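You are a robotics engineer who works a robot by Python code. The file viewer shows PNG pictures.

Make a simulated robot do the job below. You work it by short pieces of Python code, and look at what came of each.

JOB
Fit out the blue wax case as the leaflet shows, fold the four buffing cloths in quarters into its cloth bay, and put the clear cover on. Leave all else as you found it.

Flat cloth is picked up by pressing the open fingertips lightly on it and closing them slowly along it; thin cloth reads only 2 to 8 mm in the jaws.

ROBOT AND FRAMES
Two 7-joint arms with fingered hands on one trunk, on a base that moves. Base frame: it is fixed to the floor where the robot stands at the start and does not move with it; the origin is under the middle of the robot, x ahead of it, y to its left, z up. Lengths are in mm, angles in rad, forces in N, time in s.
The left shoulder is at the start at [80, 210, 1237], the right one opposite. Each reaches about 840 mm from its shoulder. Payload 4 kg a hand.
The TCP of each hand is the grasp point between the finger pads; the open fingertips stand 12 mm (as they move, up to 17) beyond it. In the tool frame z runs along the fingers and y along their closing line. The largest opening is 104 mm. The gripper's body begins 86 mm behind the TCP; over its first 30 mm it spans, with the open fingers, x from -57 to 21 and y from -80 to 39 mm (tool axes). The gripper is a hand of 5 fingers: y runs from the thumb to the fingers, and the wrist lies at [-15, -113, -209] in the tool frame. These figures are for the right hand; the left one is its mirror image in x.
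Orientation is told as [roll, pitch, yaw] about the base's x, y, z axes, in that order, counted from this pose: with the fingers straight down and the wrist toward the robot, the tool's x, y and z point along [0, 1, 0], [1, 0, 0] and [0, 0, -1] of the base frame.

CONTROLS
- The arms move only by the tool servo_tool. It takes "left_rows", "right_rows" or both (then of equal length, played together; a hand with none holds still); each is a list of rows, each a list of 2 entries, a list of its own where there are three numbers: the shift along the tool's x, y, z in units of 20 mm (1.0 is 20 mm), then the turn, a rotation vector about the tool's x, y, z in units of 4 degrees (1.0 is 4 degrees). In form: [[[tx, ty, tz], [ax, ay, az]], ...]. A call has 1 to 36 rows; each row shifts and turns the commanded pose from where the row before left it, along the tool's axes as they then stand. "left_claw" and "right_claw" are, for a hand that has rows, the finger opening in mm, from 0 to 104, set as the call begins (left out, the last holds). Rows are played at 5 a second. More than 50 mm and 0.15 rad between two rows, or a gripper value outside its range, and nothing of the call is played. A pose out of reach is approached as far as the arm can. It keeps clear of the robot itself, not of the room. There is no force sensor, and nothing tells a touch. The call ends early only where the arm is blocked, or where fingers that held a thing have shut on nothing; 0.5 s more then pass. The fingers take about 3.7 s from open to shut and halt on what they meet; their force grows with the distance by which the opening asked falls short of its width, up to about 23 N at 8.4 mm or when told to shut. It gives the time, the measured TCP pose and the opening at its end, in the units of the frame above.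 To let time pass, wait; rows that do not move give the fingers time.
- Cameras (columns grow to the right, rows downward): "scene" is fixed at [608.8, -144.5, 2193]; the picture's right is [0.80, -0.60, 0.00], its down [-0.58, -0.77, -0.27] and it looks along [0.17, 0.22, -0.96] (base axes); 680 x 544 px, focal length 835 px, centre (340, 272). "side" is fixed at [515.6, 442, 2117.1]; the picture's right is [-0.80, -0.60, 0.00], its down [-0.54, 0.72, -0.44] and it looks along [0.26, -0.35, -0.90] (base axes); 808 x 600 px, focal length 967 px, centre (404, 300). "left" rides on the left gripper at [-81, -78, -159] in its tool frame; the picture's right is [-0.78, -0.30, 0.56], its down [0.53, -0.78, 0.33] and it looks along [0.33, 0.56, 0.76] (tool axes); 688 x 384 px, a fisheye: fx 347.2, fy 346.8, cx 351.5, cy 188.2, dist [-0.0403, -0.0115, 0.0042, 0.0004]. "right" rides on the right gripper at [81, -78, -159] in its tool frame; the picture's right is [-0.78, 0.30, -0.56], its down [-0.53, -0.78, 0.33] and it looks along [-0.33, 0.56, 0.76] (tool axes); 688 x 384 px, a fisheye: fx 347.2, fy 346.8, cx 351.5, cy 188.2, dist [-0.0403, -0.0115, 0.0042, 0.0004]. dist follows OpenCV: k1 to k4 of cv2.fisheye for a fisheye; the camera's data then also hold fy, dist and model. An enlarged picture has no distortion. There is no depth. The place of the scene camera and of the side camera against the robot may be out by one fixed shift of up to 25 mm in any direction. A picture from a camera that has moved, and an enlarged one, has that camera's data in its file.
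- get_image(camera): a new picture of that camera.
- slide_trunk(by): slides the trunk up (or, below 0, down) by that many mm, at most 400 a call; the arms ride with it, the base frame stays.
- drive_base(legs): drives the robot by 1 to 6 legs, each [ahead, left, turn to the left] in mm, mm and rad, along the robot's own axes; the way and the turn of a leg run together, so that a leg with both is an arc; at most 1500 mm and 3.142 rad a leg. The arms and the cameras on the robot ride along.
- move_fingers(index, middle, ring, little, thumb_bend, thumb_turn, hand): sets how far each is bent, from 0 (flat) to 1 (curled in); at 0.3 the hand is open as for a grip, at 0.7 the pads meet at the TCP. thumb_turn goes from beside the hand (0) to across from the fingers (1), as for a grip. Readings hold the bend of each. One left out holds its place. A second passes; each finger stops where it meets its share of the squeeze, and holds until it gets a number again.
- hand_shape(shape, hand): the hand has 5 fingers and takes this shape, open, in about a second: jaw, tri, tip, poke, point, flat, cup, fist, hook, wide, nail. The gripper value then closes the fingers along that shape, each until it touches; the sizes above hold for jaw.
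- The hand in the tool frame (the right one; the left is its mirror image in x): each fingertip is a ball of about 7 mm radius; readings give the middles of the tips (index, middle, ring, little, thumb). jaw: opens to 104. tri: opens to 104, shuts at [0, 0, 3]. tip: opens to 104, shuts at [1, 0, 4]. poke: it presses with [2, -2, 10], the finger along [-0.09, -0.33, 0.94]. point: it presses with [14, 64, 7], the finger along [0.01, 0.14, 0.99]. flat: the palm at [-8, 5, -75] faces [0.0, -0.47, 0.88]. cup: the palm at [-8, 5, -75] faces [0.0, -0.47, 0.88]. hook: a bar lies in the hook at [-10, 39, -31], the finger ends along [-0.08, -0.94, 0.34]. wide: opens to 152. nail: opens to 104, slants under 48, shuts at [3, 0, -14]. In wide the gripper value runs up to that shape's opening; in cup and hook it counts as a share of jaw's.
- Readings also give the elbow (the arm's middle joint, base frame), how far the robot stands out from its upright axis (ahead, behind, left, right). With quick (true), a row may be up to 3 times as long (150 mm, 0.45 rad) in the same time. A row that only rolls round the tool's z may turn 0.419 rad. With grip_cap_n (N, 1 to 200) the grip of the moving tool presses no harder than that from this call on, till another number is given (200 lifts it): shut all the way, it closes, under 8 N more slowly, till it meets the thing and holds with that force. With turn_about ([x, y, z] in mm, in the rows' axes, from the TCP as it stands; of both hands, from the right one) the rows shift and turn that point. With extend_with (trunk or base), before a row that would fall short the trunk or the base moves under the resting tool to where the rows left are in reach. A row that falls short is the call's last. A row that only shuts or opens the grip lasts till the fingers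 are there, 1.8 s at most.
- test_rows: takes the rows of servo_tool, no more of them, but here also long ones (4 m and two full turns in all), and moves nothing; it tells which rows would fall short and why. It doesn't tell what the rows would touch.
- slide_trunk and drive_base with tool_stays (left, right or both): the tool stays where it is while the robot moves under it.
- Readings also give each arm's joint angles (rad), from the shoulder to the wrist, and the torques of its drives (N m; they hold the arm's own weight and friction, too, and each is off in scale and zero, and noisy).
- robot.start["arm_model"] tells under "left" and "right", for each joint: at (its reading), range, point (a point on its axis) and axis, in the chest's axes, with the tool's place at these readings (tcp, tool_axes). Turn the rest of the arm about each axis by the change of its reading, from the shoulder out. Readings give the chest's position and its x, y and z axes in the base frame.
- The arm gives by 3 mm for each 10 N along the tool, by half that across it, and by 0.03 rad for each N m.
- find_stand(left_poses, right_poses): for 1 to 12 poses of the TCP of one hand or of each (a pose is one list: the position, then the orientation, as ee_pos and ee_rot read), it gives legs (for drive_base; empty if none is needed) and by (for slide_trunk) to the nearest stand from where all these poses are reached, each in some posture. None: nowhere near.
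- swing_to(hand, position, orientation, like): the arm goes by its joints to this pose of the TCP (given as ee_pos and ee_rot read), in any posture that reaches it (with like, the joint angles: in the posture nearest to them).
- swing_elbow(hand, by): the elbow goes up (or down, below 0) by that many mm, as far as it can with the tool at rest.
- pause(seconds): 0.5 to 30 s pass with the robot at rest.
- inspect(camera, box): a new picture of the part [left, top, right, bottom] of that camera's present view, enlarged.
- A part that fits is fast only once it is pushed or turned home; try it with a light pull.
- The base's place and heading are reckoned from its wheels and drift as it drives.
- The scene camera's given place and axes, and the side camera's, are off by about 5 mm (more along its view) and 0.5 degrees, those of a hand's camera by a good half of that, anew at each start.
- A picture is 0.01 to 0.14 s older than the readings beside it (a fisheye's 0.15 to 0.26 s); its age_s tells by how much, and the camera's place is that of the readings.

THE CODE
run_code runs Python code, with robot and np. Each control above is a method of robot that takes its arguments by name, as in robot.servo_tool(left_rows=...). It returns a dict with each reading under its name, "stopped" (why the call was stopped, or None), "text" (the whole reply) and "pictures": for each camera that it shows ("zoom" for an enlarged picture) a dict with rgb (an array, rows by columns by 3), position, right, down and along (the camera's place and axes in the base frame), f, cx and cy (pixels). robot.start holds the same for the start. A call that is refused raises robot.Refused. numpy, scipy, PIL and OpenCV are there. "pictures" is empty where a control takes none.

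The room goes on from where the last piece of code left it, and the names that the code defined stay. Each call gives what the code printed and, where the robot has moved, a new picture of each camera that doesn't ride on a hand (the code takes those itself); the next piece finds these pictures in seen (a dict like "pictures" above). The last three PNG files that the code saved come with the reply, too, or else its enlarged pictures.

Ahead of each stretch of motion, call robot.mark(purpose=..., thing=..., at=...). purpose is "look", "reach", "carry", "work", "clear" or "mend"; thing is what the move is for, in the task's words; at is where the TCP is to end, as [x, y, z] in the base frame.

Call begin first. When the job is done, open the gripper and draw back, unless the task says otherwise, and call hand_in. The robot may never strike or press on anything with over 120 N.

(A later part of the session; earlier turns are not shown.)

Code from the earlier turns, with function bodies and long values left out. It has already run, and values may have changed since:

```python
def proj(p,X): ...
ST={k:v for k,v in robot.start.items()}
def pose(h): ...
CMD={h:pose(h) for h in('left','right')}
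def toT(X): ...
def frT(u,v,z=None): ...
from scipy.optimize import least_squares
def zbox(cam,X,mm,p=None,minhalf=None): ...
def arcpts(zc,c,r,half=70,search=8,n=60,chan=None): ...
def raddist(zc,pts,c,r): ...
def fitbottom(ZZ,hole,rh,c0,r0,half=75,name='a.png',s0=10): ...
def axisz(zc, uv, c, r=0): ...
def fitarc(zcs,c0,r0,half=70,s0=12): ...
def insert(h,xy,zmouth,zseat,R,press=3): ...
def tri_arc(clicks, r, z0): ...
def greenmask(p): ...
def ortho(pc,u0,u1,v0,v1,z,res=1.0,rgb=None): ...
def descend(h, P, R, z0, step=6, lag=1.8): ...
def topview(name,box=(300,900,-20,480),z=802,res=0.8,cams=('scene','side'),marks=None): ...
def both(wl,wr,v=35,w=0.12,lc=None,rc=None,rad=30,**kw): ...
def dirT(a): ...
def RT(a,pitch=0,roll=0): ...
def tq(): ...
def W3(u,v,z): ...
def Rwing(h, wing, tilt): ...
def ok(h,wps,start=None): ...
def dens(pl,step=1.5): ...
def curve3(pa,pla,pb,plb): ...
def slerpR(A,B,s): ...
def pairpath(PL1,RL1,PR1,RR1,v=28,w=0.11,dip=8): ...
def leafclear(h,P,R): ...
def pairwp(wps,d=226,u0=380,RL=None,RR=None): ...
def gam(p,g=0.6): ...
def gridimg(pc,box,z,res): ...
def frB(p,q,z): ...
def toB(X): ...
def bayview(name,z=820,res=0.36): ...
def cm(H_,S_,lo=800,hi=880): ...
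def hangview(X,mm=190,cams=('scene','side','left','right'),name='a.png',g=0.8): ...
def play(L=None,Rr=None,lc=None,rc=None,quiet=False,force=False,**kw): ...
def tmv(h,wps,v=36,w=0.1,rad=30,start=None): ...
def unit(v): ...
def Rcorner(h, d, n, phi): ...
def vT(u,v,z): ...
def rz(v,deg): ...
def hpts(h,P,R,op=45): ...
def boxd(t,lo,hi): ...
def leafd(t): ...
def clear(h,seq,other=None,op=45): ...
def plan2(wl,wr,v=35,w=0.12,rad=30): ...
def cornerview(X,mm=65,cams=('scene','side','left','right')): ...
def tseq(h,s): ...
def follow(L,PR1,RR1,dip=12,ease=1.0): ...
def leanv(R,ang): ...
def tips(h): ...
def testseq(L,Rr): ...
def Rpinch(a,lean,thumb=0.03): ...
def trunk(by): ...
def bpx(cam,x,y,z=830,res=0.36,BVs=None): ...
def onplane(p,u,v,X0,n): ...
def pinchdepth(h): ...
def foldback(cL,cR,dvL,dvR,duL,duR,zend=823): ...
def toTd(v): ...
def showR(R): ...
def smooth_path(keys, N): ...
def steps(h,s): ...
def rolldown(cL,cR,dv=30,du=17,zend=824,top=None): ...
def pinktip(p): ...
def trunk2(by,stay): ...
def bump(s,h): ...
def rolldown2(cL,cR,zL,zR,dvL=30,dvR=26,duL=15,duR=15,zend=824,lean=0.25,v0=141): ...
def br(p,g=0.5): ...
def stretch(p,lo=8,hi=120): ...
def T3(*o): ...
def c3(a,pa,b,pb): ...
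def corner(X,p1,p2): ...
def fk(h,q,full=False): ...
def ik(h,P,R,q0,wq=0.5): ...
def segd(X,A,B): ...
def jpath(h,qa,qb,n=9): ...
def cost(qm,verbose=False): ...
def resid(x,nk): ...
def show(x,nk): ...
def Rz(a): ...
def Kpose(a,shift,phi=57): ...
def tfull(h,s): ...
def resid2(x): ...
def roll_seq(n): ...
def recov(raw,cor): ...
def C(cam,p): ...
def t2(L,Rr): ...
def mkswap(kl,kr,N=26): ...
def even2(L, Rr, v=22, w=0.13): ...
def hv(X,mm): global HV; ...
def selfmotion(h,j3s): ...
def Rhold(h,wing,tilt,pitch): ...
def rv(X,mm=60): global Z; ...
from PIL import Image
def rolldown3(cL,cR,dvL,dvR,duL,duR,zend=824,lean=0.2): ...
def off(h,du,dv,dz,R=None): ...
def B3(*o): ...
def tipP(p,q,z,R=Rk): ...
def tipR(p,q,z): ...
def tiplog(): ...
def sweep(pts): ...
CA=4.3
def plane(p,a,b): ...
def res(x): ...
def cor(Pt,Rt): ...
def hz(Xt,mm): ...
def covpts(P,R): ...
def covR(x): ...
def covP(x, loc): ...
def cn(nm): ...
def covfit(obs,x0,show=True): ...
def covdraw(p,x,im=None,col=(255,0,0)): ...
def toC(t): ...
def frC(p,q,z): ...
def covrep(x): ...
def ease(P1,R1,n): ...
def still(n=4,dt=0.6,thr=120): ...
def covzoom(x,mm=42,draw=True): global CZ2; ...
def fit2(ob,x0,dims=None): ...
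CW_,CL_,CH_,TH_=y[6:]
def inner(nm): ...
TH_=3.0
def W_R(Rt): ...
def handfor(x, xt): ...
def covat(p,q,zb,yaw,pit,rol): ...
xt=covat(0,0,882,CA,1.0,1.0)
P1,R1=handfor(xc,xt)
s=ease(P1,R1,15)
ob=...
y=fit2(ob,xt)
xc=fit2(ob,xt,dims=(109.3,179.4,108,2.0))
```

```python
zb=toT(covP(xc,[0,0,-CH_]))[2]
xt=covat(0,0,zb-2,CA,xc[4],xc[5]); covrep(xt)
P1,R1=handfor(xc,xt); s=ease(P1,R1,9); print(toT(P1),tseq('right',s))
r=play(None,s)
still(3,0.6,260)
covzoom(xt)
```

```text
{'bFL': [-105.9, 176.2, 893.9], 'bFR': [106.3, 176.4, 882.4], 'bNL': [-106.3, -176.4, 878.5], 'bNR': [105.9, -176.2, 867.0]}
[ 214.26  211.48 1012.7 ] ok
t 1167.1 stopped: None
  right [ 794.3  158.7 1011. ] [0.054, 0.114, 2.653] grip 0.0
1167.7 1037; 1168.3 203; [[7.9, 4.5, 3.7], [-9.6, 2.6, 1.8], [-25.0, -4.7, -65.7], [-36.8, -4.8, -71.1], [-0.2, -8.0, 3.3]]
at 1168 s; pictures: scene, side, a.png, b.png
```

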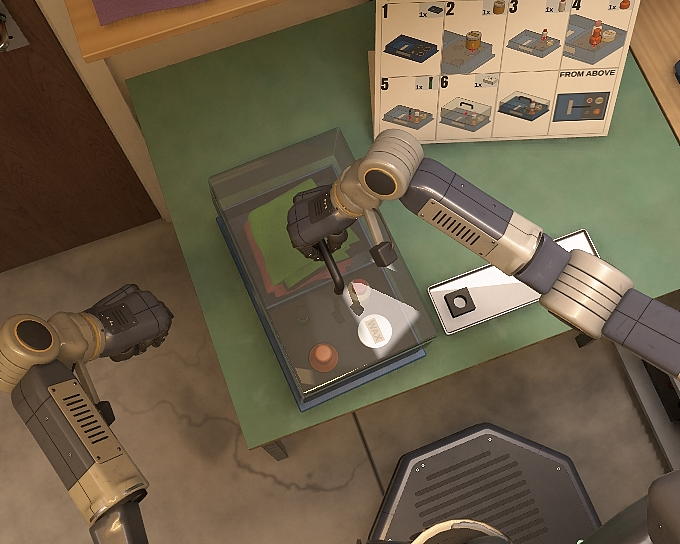

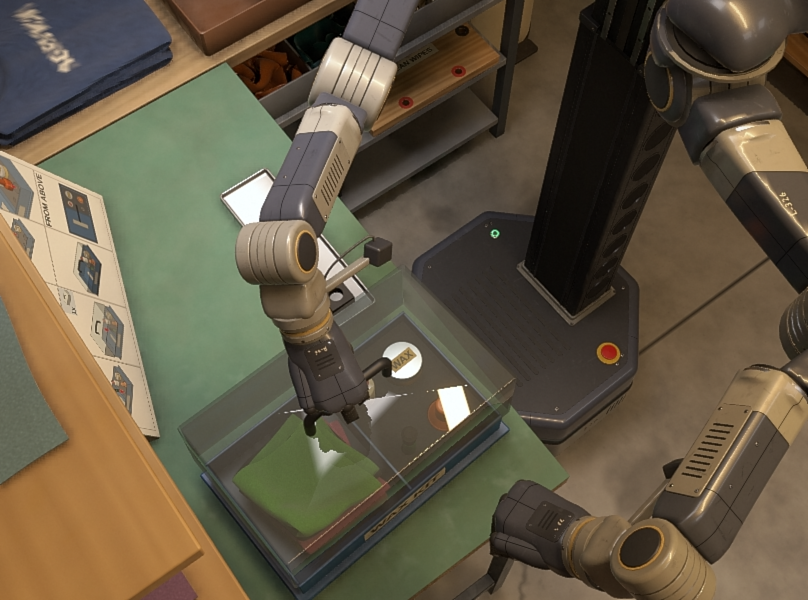

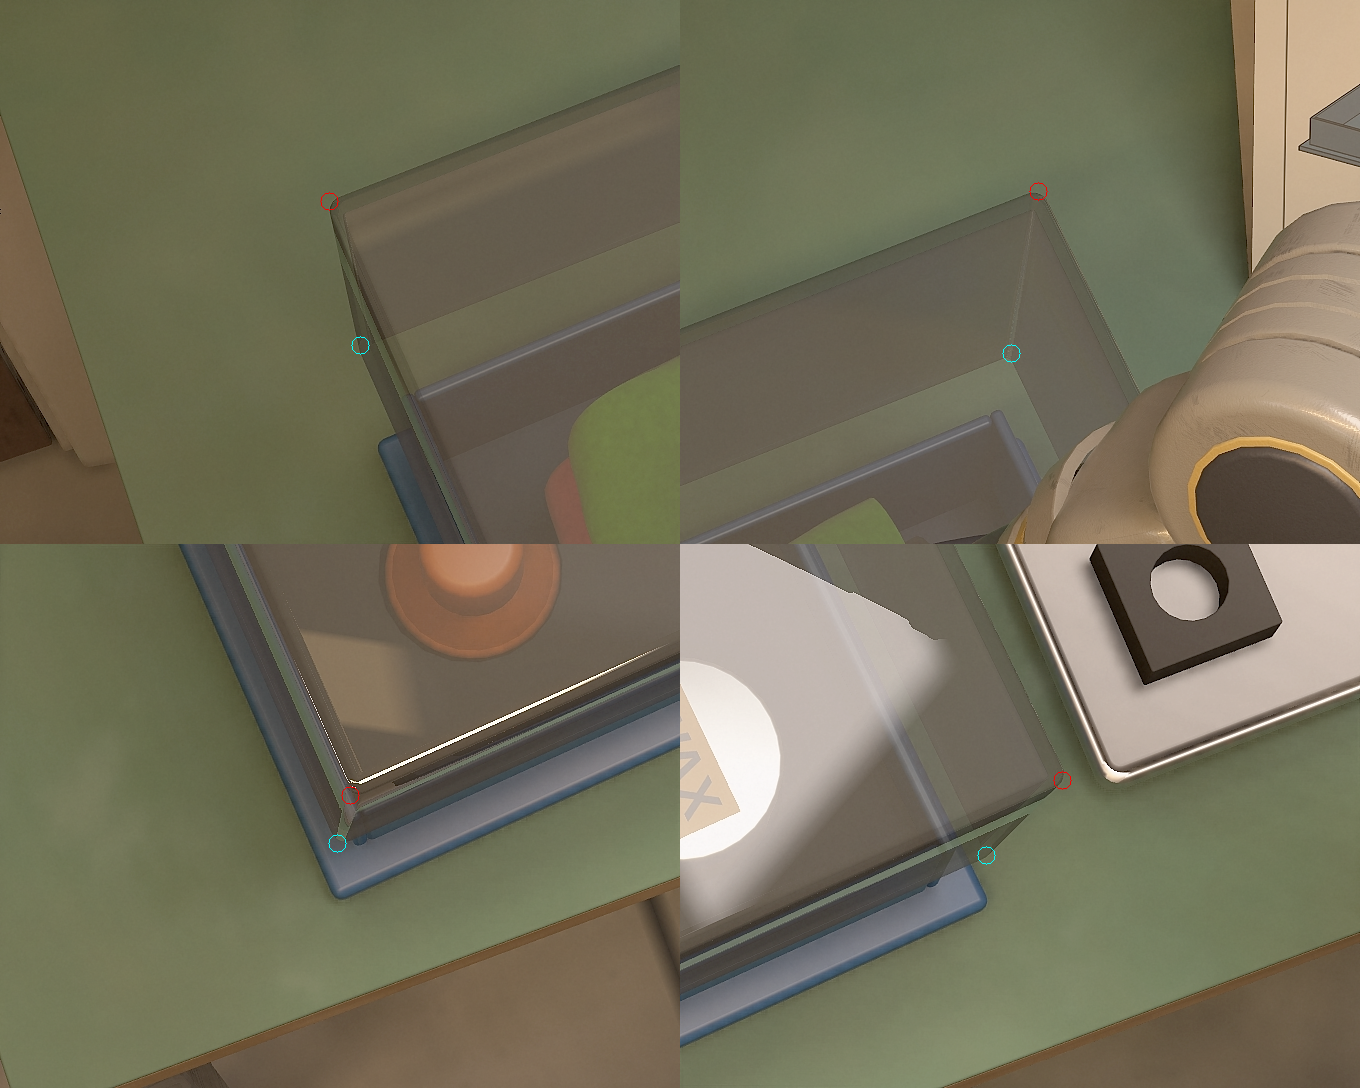

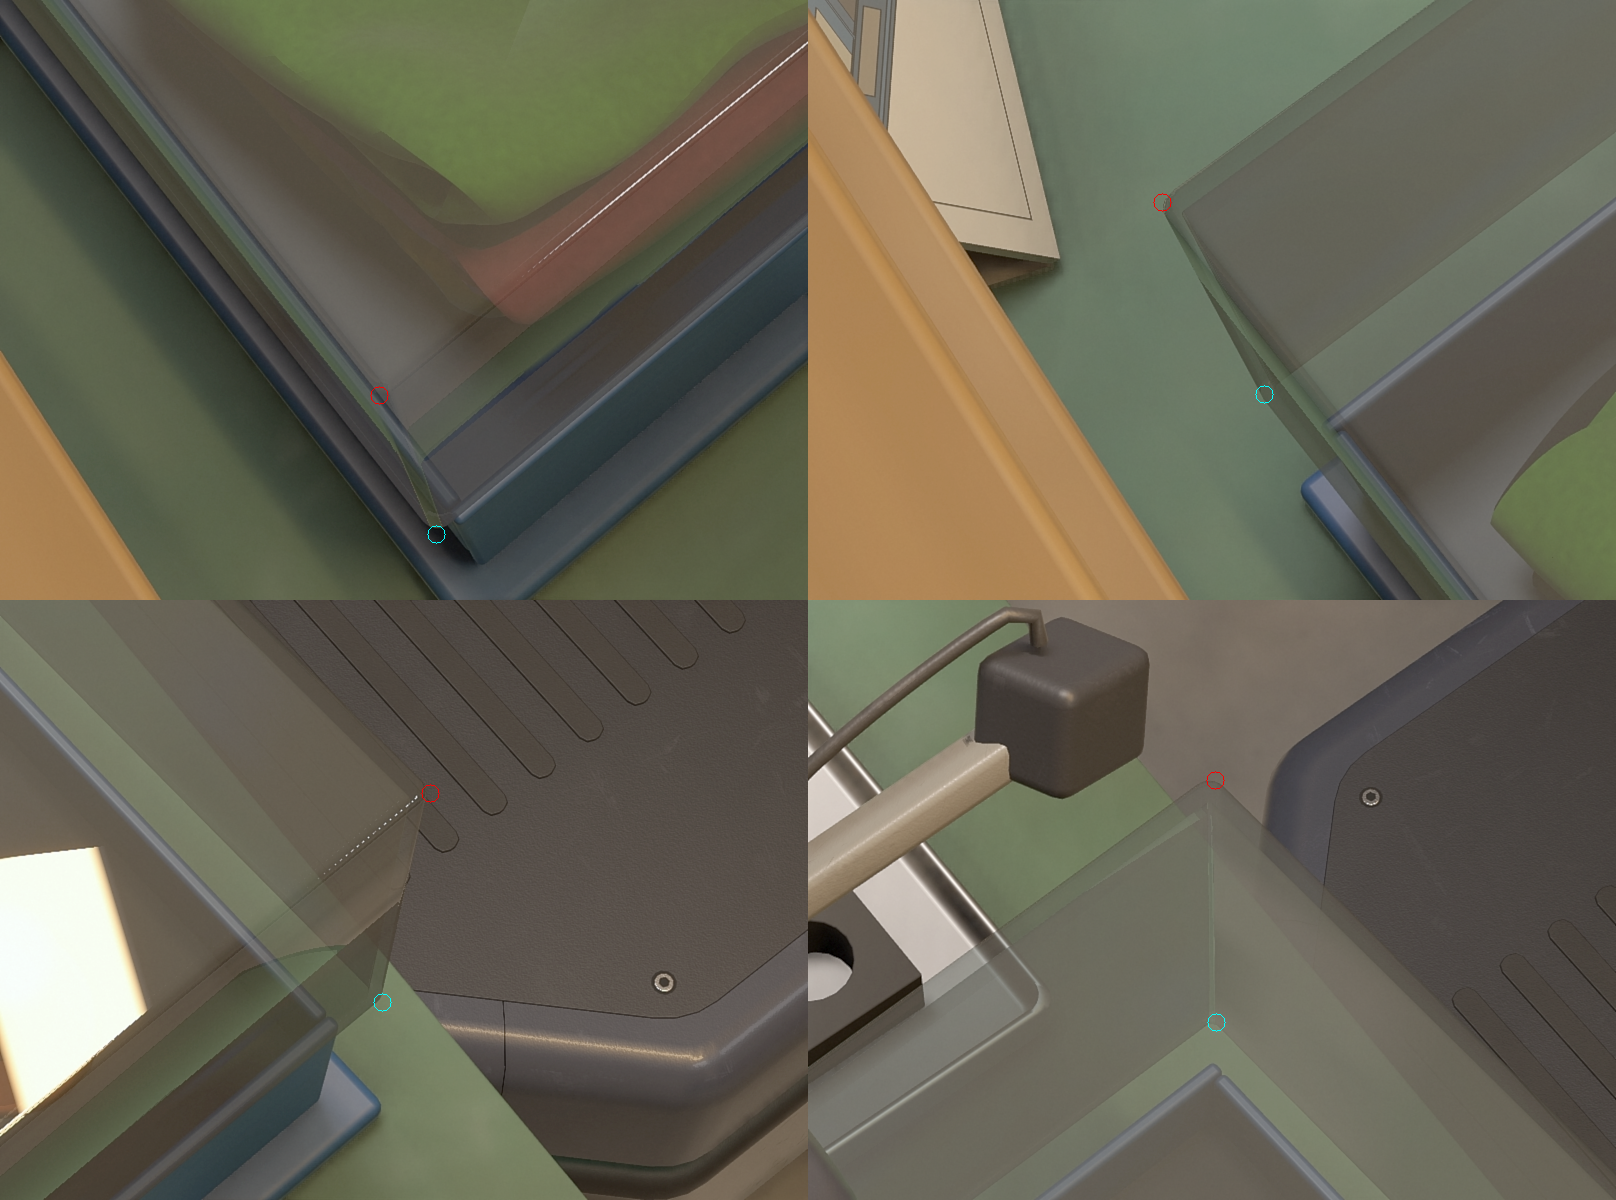

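```python
xc=xt.copy()
d_=frC(-0.9,0.4,0)-frC(0,0,42)
s=ease(CMD['right'][0]+d_,CMD['right'][1],14); print(tseq('right',s))
r=play(None,s); print(r['right_fingertips'])
xt=xc.copy(); xt[:3]=toT(frT(*xc[:3])+d_); covrep(xt)
covzoom(xt)
```

```text
ok
t 1171.2 stopped: None
  right [793.9 158.9 968.4] [0.054, 0.114, 2.653] grip 0.0
[[7.9, 4.5, 3.7], [-9.6, 2.6, 1.8], [-25.0, -4.7, -65.7], [-36.8, -4.8, -71.1], [-0.2, -8.0, 3.3]]
{'bFL': [-106.8, 176.6, 851.9], 'bFR': [105.4, 176.8, 840.4], 'bNL': [-107.2, -176.0, 836.5], 'bNR': [105.0, -175.8, 825.0]}
at 1171 s; pictures: scene, side, a.png, b.png
```

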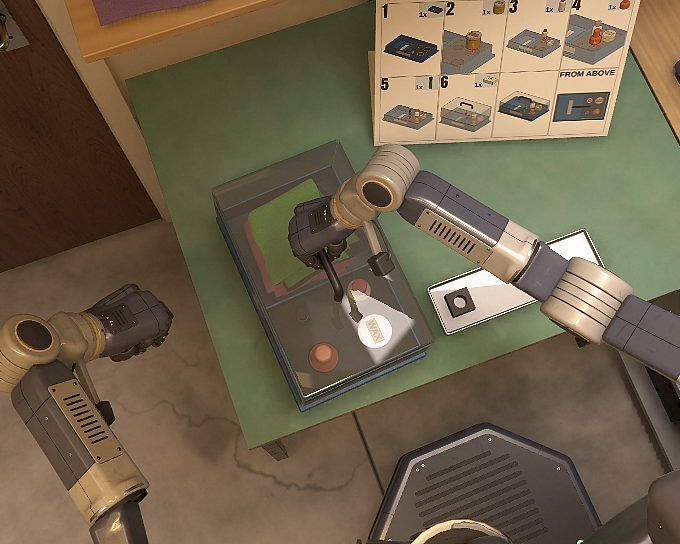

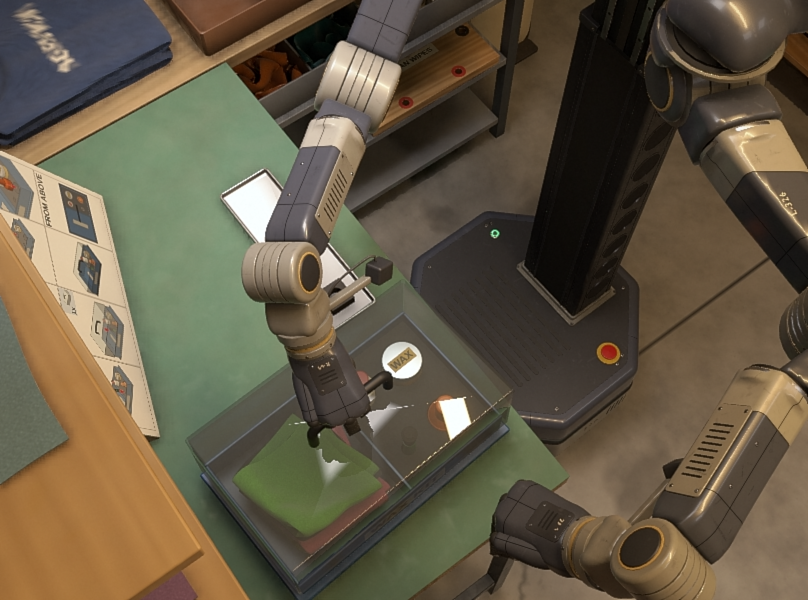

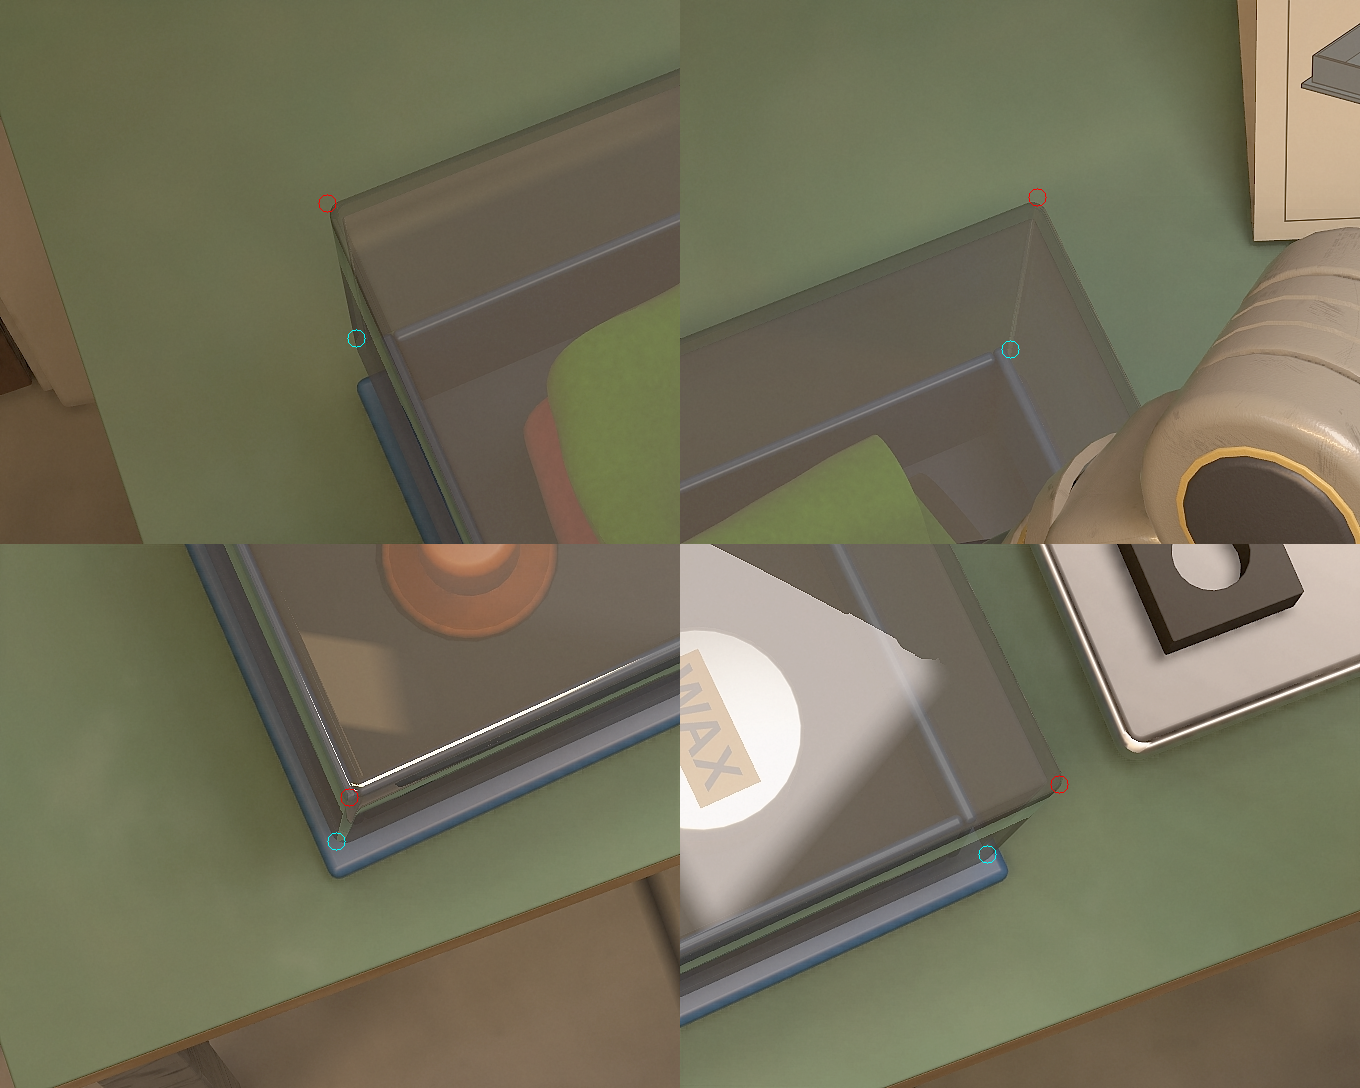

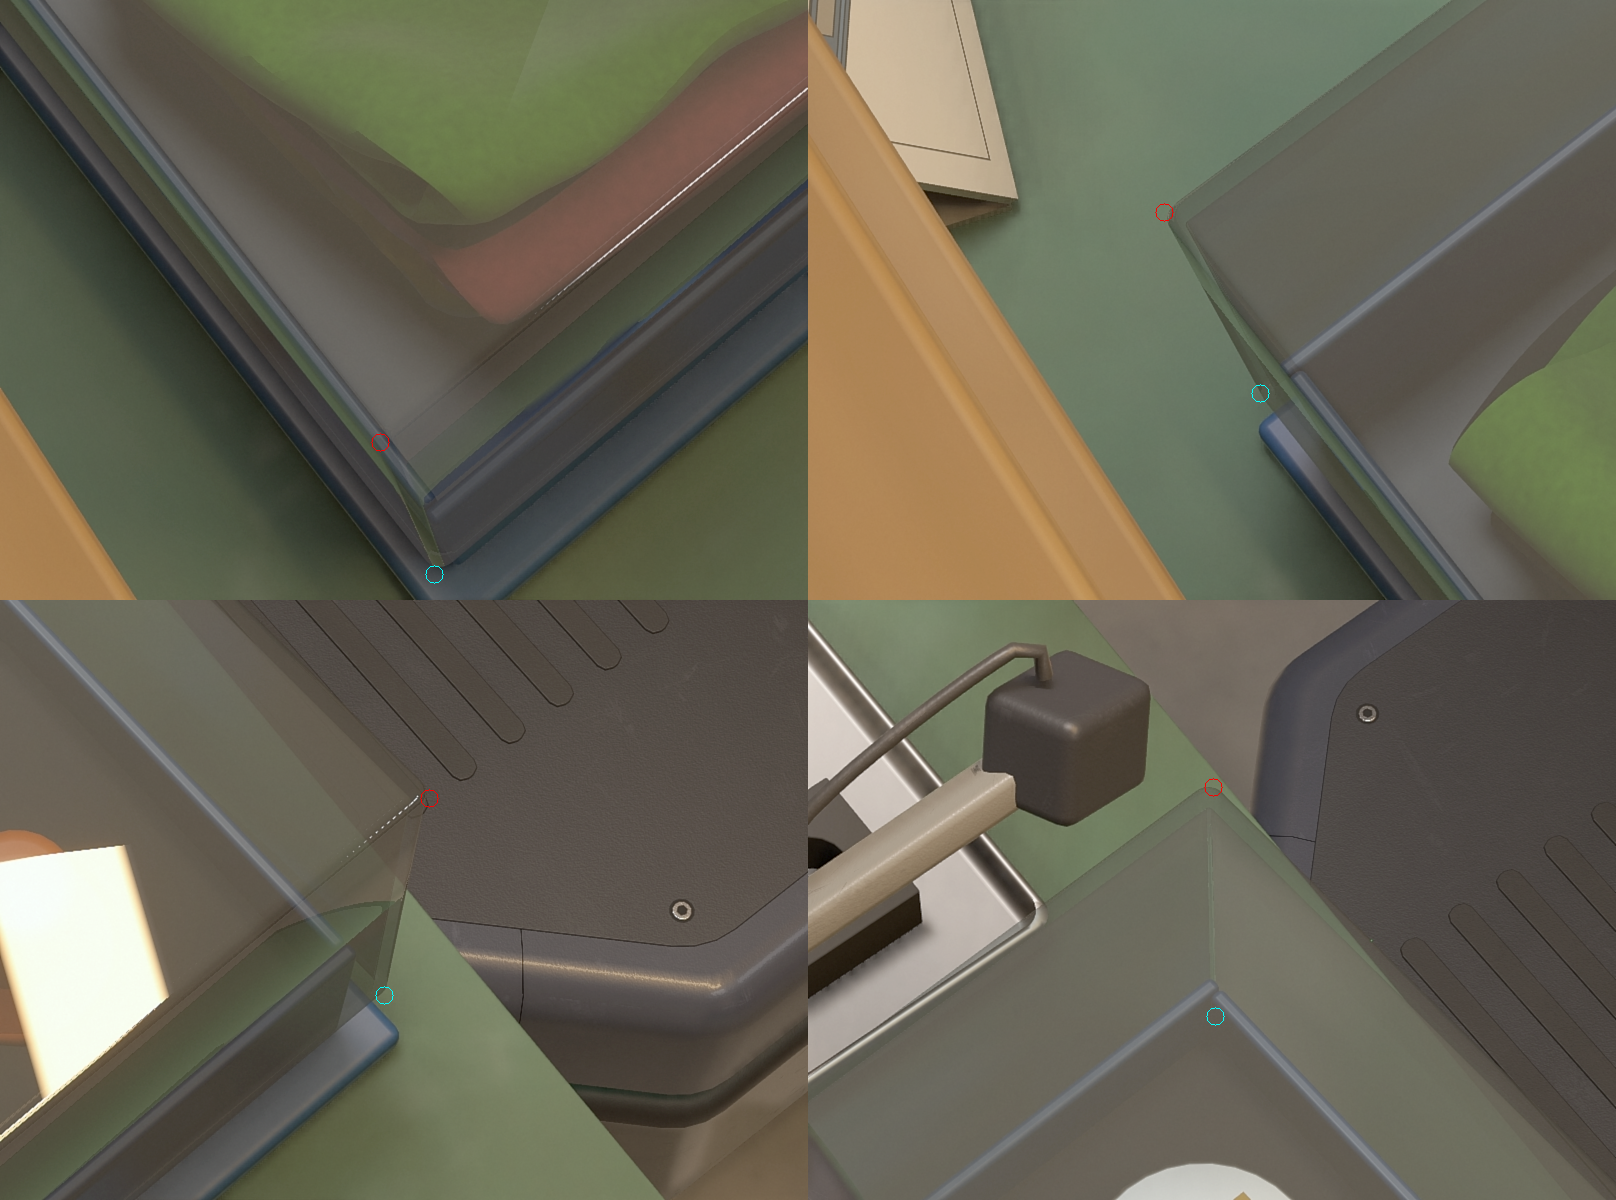

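```python
xc=xt.copy()
xf=covat(0,0,809.5,CA,0,0)
barloc=np.array([0,8,36.])
d_=covP(xf,barloc)-covP(xc,barloc); print(d_.round(1))
P0,R0=CMD['right']
dz=d_[2]-2.5; dxy=np.r_[d_[:2],0]
s=[(P0+np.array([0,0,dz*f])+dxy*g,R0) for f,g in ((0.06,0.02),(0.18,0.08),(0.32,0.18),(0.46,0.32),(0.58,0.48),(0.7,0.65),(0.8,0.8),(0.9,0.93),(0.97,1),(1,1))]
print(tseq('right',s))
r=play(None,s); print(r['right_fingertips'],toT(pose('right')[0]),toT(CMD['right'][0]))
covzoom(xf)
```

```text
[ -5.5   7.2 -28.9]
ok
t 1173.5 stopped: None
  right [788.1 166.  937.4] [0.054, 0.114, 2.653] grip 0.0
[[7.9, 4.5, 3.7], [-9.6, 2.6, 1.8], [-25.0, -4.7, -65.7], [-36.8, -4.8, -71.1], [-0.2, -7.7, 2.2]] [203.33 215.21 937.4 ] [206.05 217.14 939.27]
at 1174 s; pictures: scene, side, a.png, b.png
```

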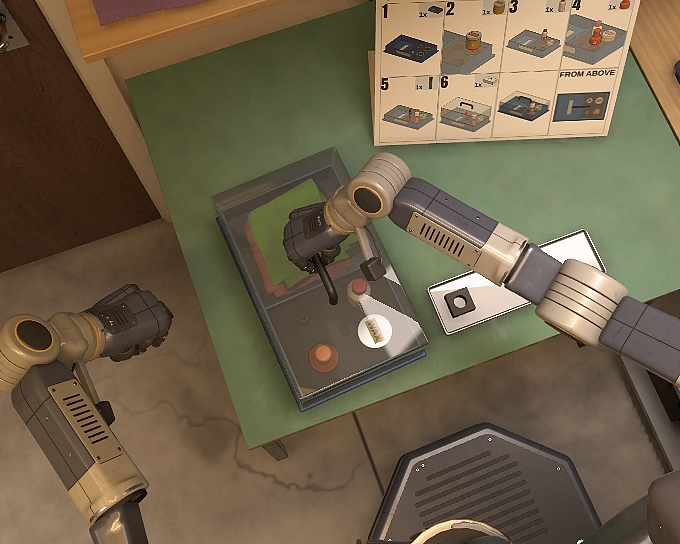

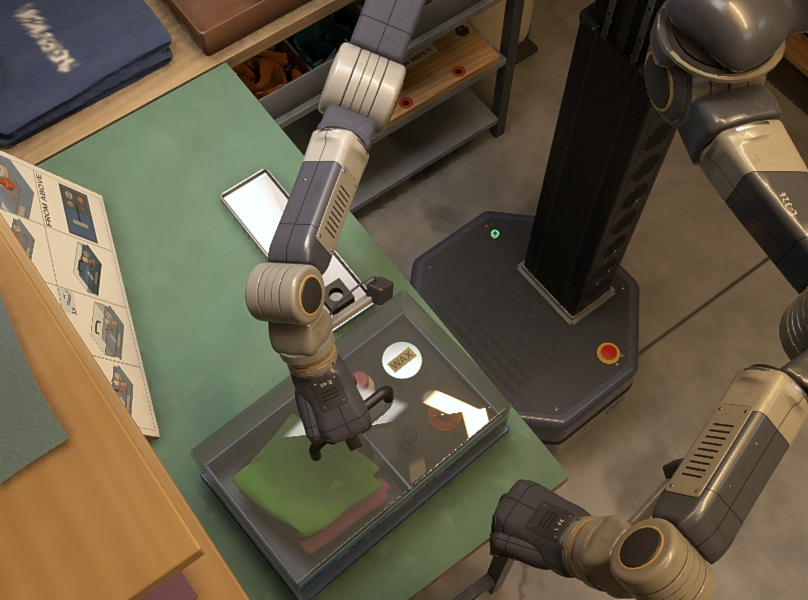

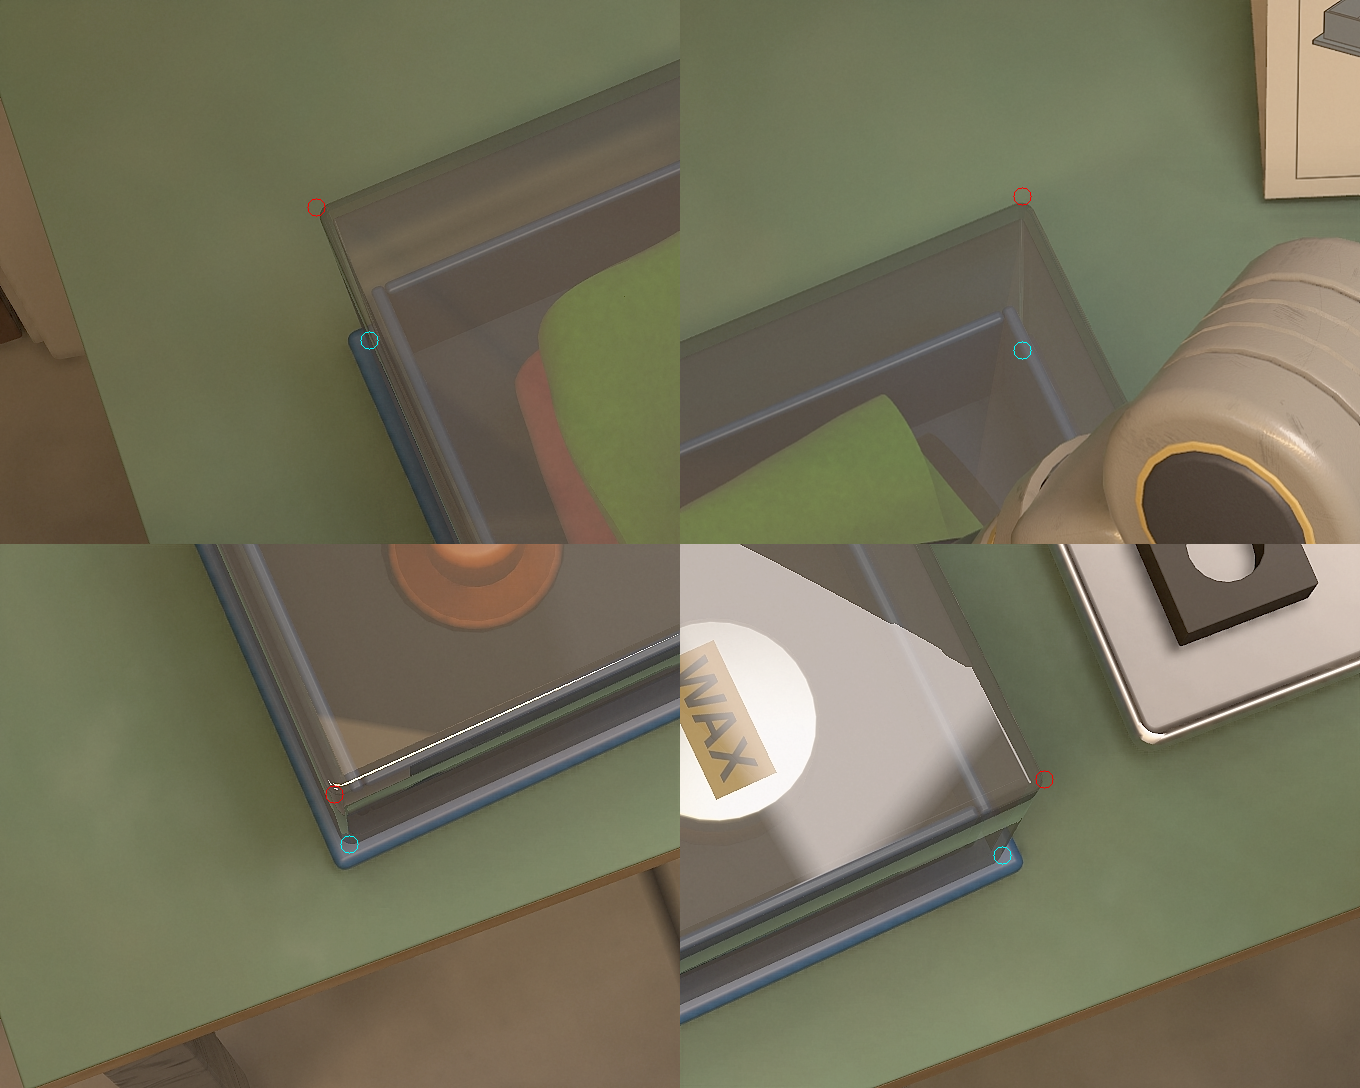

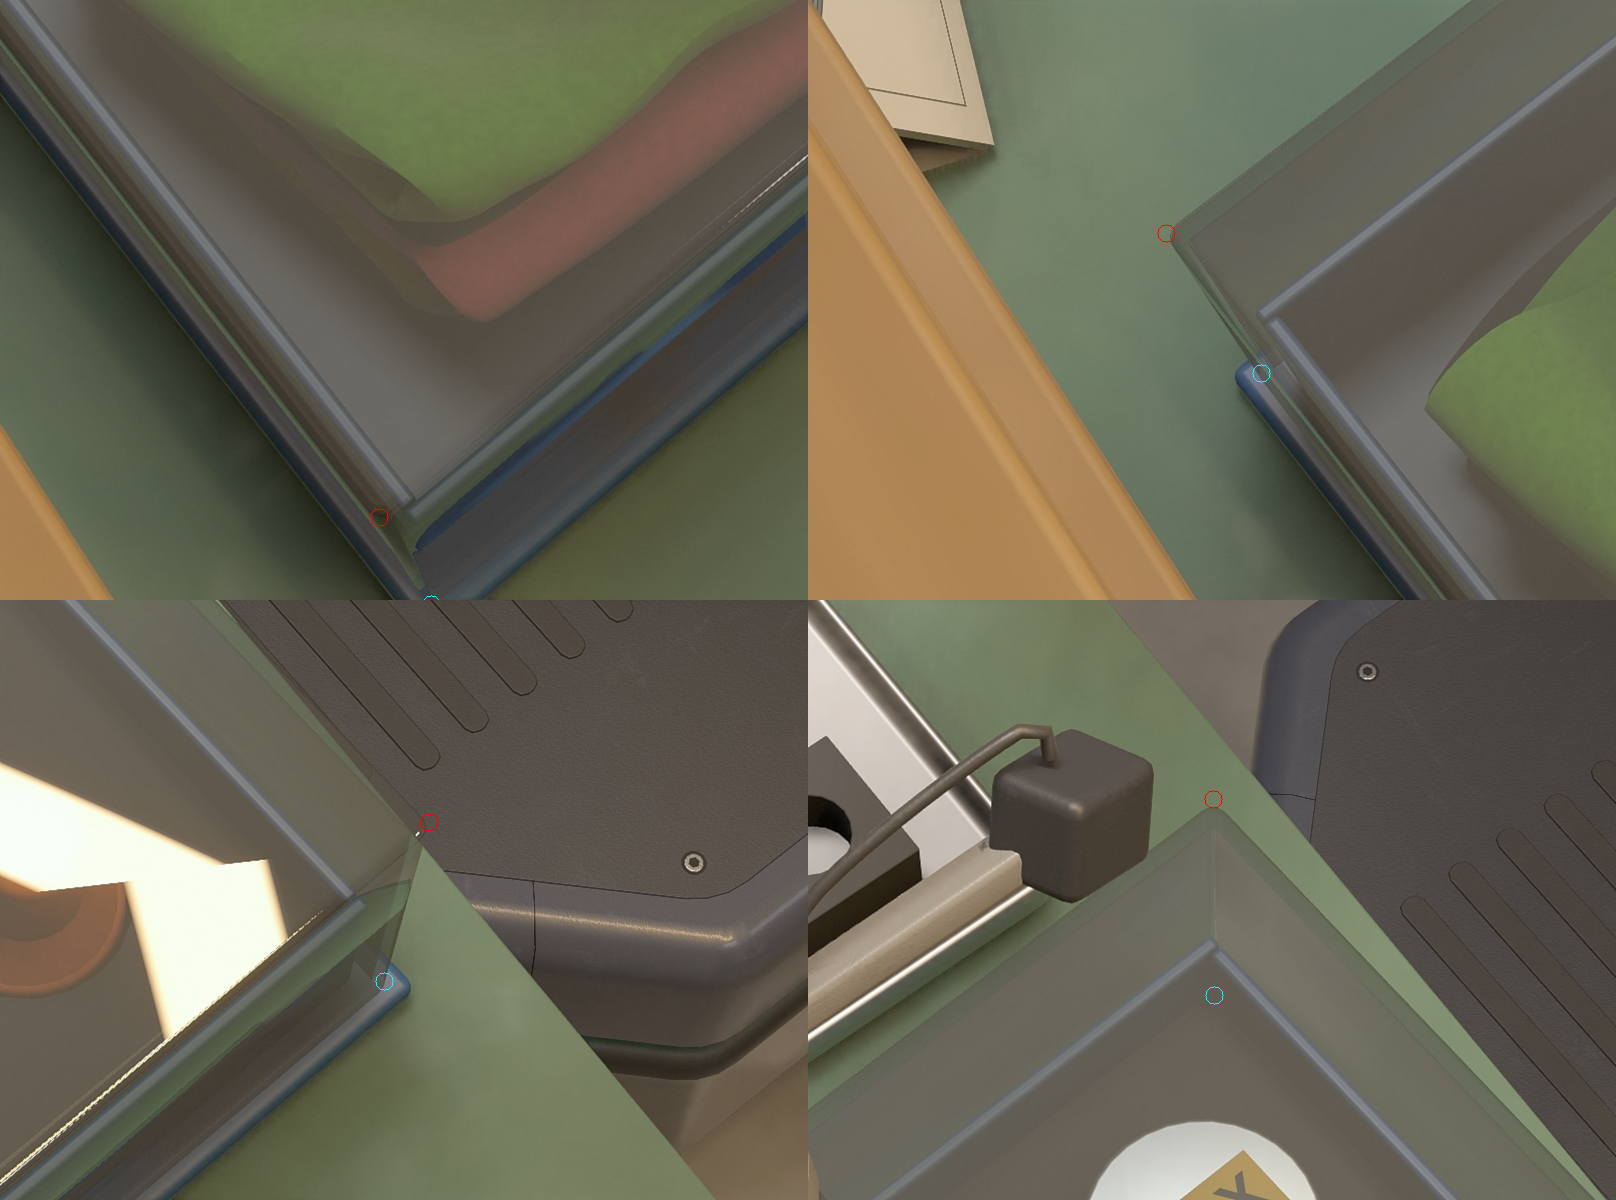

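```python
ob=[('scene','FL','t',0,(318,210)),('scene','FR','t',0,(347,202)),('scene','NR','t',0,(362,252)),
    ('side','FL','b',0,(422,594)),('side','FR','t',0,(360,238)),('side','NL','t',0,(422,232)),('side','NL','b',0,(388,378)),('side','NR','t',0,(406,204))]
xc=fit2(ob,xf,dims=(109.3,179.4,108,2.0)); covrep(xc)
P,R=pose('right'); print([toC(toT(P+R@np.array(t))).round(1) for t in ST['right_fingertips']],ST['right_joint torques'])
zl=zbox('left',frC(0,0,935),60); zl2=zbox('left',frC(-110,-150,820),60); 
Image.fromarray(np.hstack([gam(zl,0.6),gam(zl2,0.6)])).save('a.png')
```

```text
[200.98 213.82 913.45   3.93  -0.56  -0.58] rms 1.28 [ 1.4  0.4  0.3  0.2 -0.1 -3.2  1.6  1.2  0.3 -1.4  1.4  0.  -1.2  1.6  0.9 -0.6]
{'bFL': [-103.9, 176.1, 803.2], 'bFR': [108.7, 174.7, 805.4], 'bNL': [-106.2, -176.8, 806.7], 'bNR': [106.4, -178.2, 808.8]}
[array([ -3.5,  -5.5, 933.6]), array([  3. ,  11. , 934.8]), array([   7.8,   29.4, 1001.8]), array([  10.7,   41.1, 1006.5]), array([ 10.3,  -0.8, 936.1])] [-0.15, 24.27, 1.36, 10.17, 0.66, 0.51, 0.07]
at 1174 s; pictures: a.png
```

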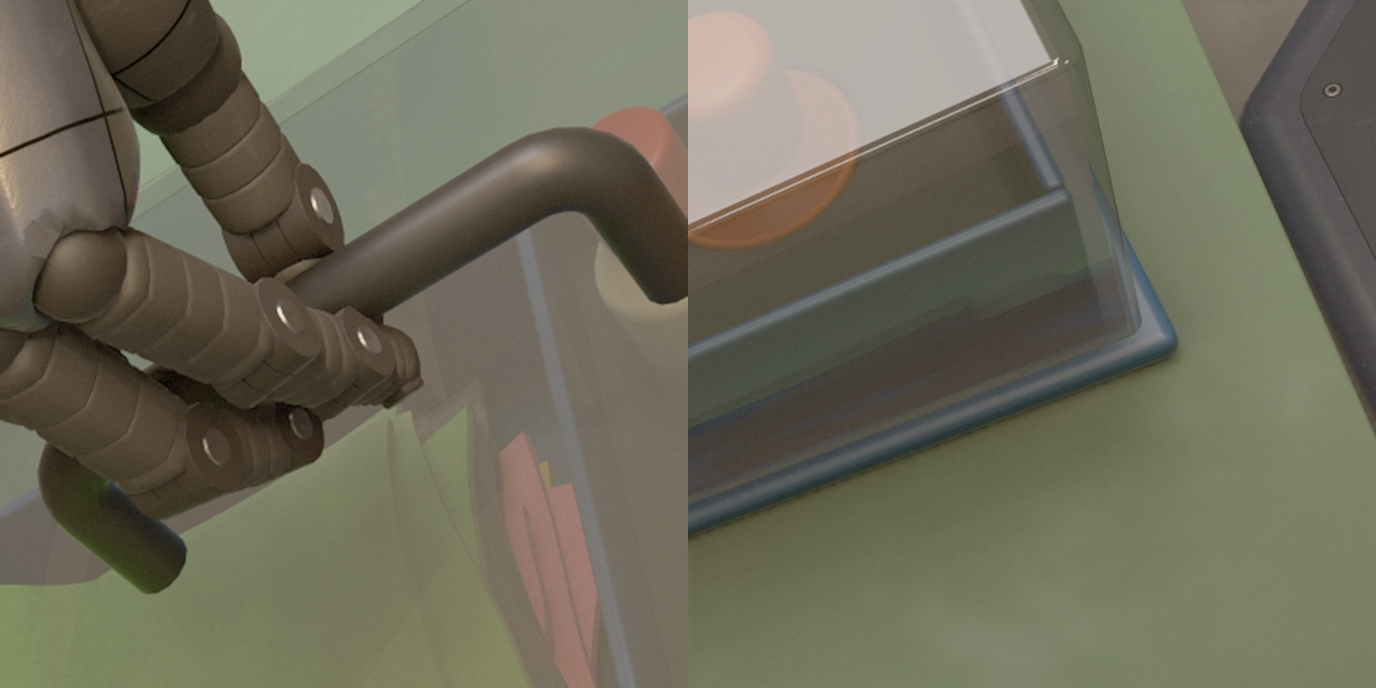

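```python
robot.mark(purpose='work',thing='clear cover',at=list(CMD['right'][0]+[0,0,-17]))
z0m=pose('right')[0][2]; P0,R0=CMD['right']
def down(dzs):
    r=play(None,[(P0+np.array([0,0,-d]),R0) for d in dzs],quiet=True)
    print('cmd',dzs[-1],'went',round(z0m-pose('right')[0][2],1),r['stopped'],r['right_joint torques'],r['right_fingertips'][0],r['right_fingertips'][1],r['right_fingertips'][4]); return r
r=down([3,7,10,13,15])
if z0m-pose('right')[0][2]>15-4.5: r=down([17,19])
zl=zbox('left',frC(0,0,935),60); zl2=zbox('left',frC(-110,-150,820),60)
Image.fromarray(np.hstack([gam(zl,0.6),gam(zl2,0.6)])).save('a.png')
```

```text
cmd 15 went 11.6 None [-0.72, 18.38, 0.81, 7.32, 0.33, 0.4, 0.1] [8.8, 2.6, 3.4] [-9.1, 2.3, 1.9] [-0.4, -5.9, 1.5]
cmd 19 went 12.2 None [-0.89, 15.33, 0.33, 3.97, 0.06, 0.36, 0.07] [7.8, 1.2, 3.9] [-9.1, 2.3, 1.9] [-0.4, -5.9, 1.5]
at 1176 s; pictures: scene, side, a.png
```

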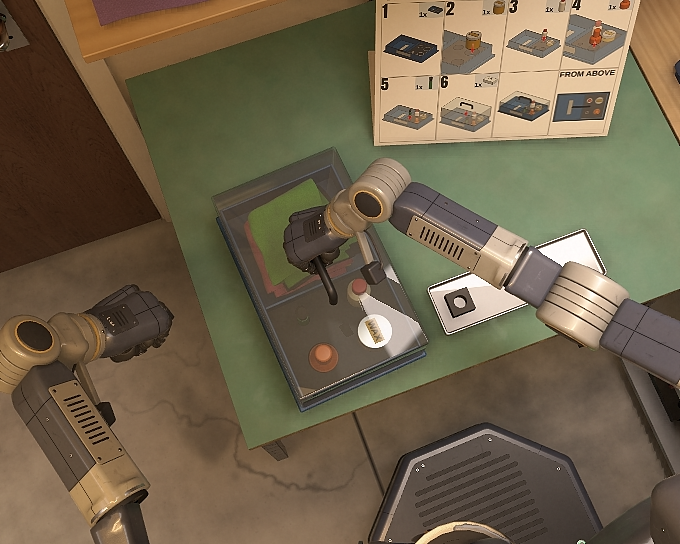

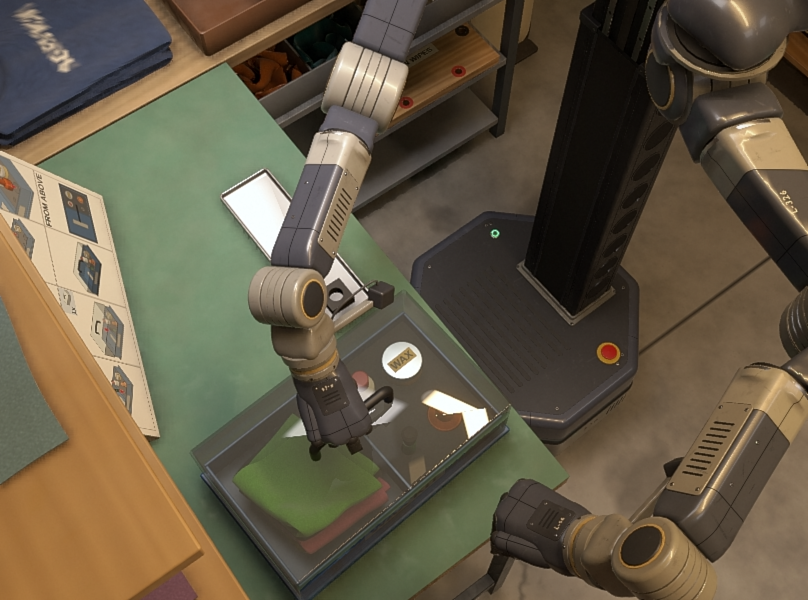

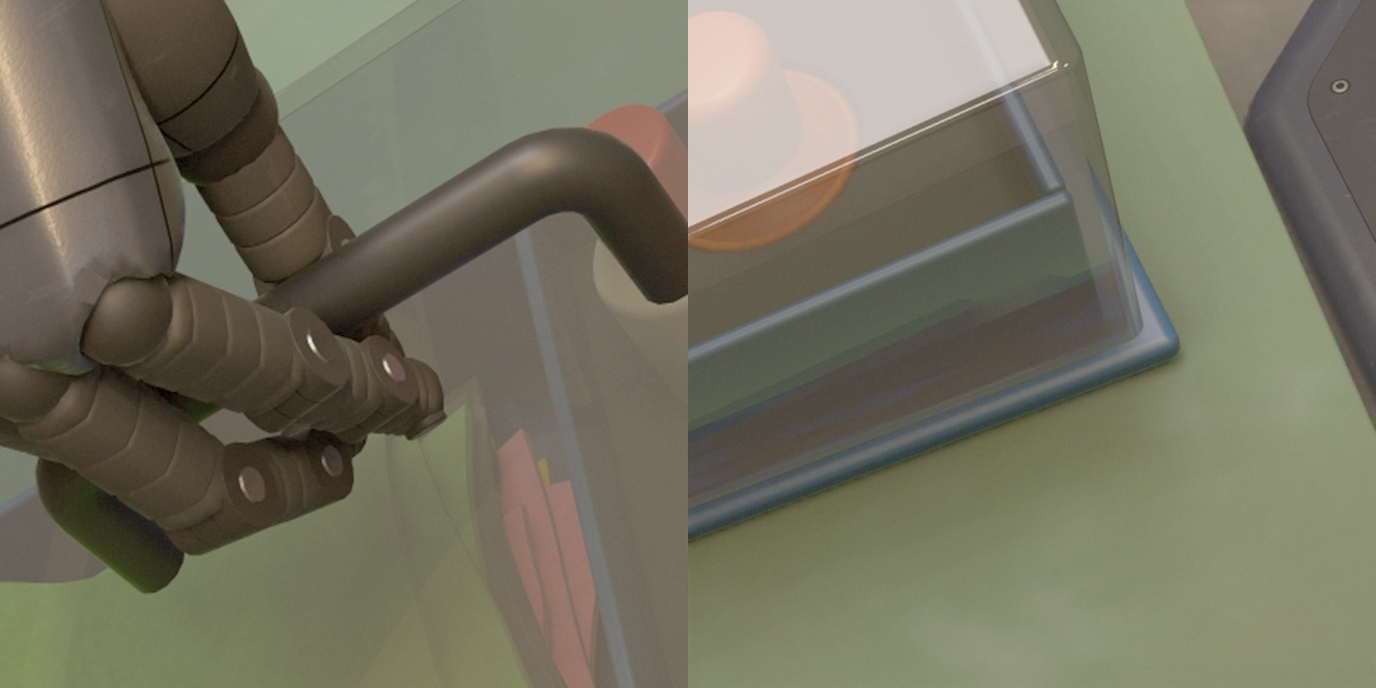

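```python
r=down([21,23.5,23.5])
def shots():
    return [zbox('left',frC(0,0,935),60),zbox('left',frC(-110,-150,820),40),zbox('side',frC(-109,-179,850),45),zbox('scene',frC(109,179,880),40)]
S0=shots()
r=down([19,12,5,0,-3,-5.5,-7])
S1=shots()
Image.fromarray(np.vstack([np.hstack([gam(S0[0],0.6),gam(S0[1],0.6)]),np.hstack([gam(S1[0],0.6),gam(S1[1],0.6)])])).save('a.png')
Image.fromarray(np.hstack([gam(S0[2],0.6),gam(S1[2],0.6)])).save('b.png')
```

```text
OFF TARGET right t: 1176.4
left_ee_pos: [523.2, 175.7, 1065.0]
left_ee_rot: [0.0, -0.005, 0.0]
left_grip_width: 0.0
left_shape: poke
left_bend: [0.71, 0.93, 0.95, 0.96, 1.0, 1.0]
left_fingertips: [[-2.8, -0.4, 3.2], [8.7, -3.9, -46.9], [24.7, -7.1, -55.2], [37.1, -8.4, -61.9], [-6.3, -3.3, -41.4]]
left_joint angles: [1.162, 1.51, -1.539, 0.892, 2.154, -1.566, -1.588]
left_joint torques: [-0.33, 15.26, 4.63, 0.84, 0.93, -0.08, 0.1]
left_elbow: [393.0, -111.0, 1278.0]
right_ee_pos: [786.1, 167.4, 924.7]
right_ee_r
cmd 23.5 went 12.7 None [-0.79, 10.85, -0.58, 1.43, -0.44, 0.2, -0.07] [8.3, 0.4, 3.2] [-9.1, 2.3, 1.9] [0.2, -7.4, 1.4]
OFF TARGET right t: 1178.3
left_ee_pos: [523.0, 177.2, 1064.6]
left_ee_rot: [-0.002, -0.005, 0.0]
left_grip_width: 0.0
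left_shape: poke
left_bend: [0.71, 0.93, 0.95, 0.96, 1.0, 1.0]
left_fingertips: [[-2.8, -0.4, 3.2], [8.7, -3.9, -46.9], [24.7, -7.1, -55.2], [37.1, -8.4, -61.9], [-6.3, -3.3, -41.4]]
left_joint angles: [1.168, 1.511, -1.538, 0.901, 2.154, -1.566, -1.585]
left_joint torques: [-0.03, 15.17, 4.62, 1.03, 0.93, -0.05, 0.13]
left_elbow: [392.0, -113.0, 1278.0]
right_ee_pos: [793.0, 166.0, 935.4]
right
cmd -7 went 2.0 None [-0.23, 24.61, 1.56, 10.22, 0.67, 0.42, 0.18] [7.1, 3.1, 3.3] [-9.1, 2.3, 1.9] [-0.2, -5.5, 2.0]
at 1178 s; pictures: scene, side, a.png, b.png
```

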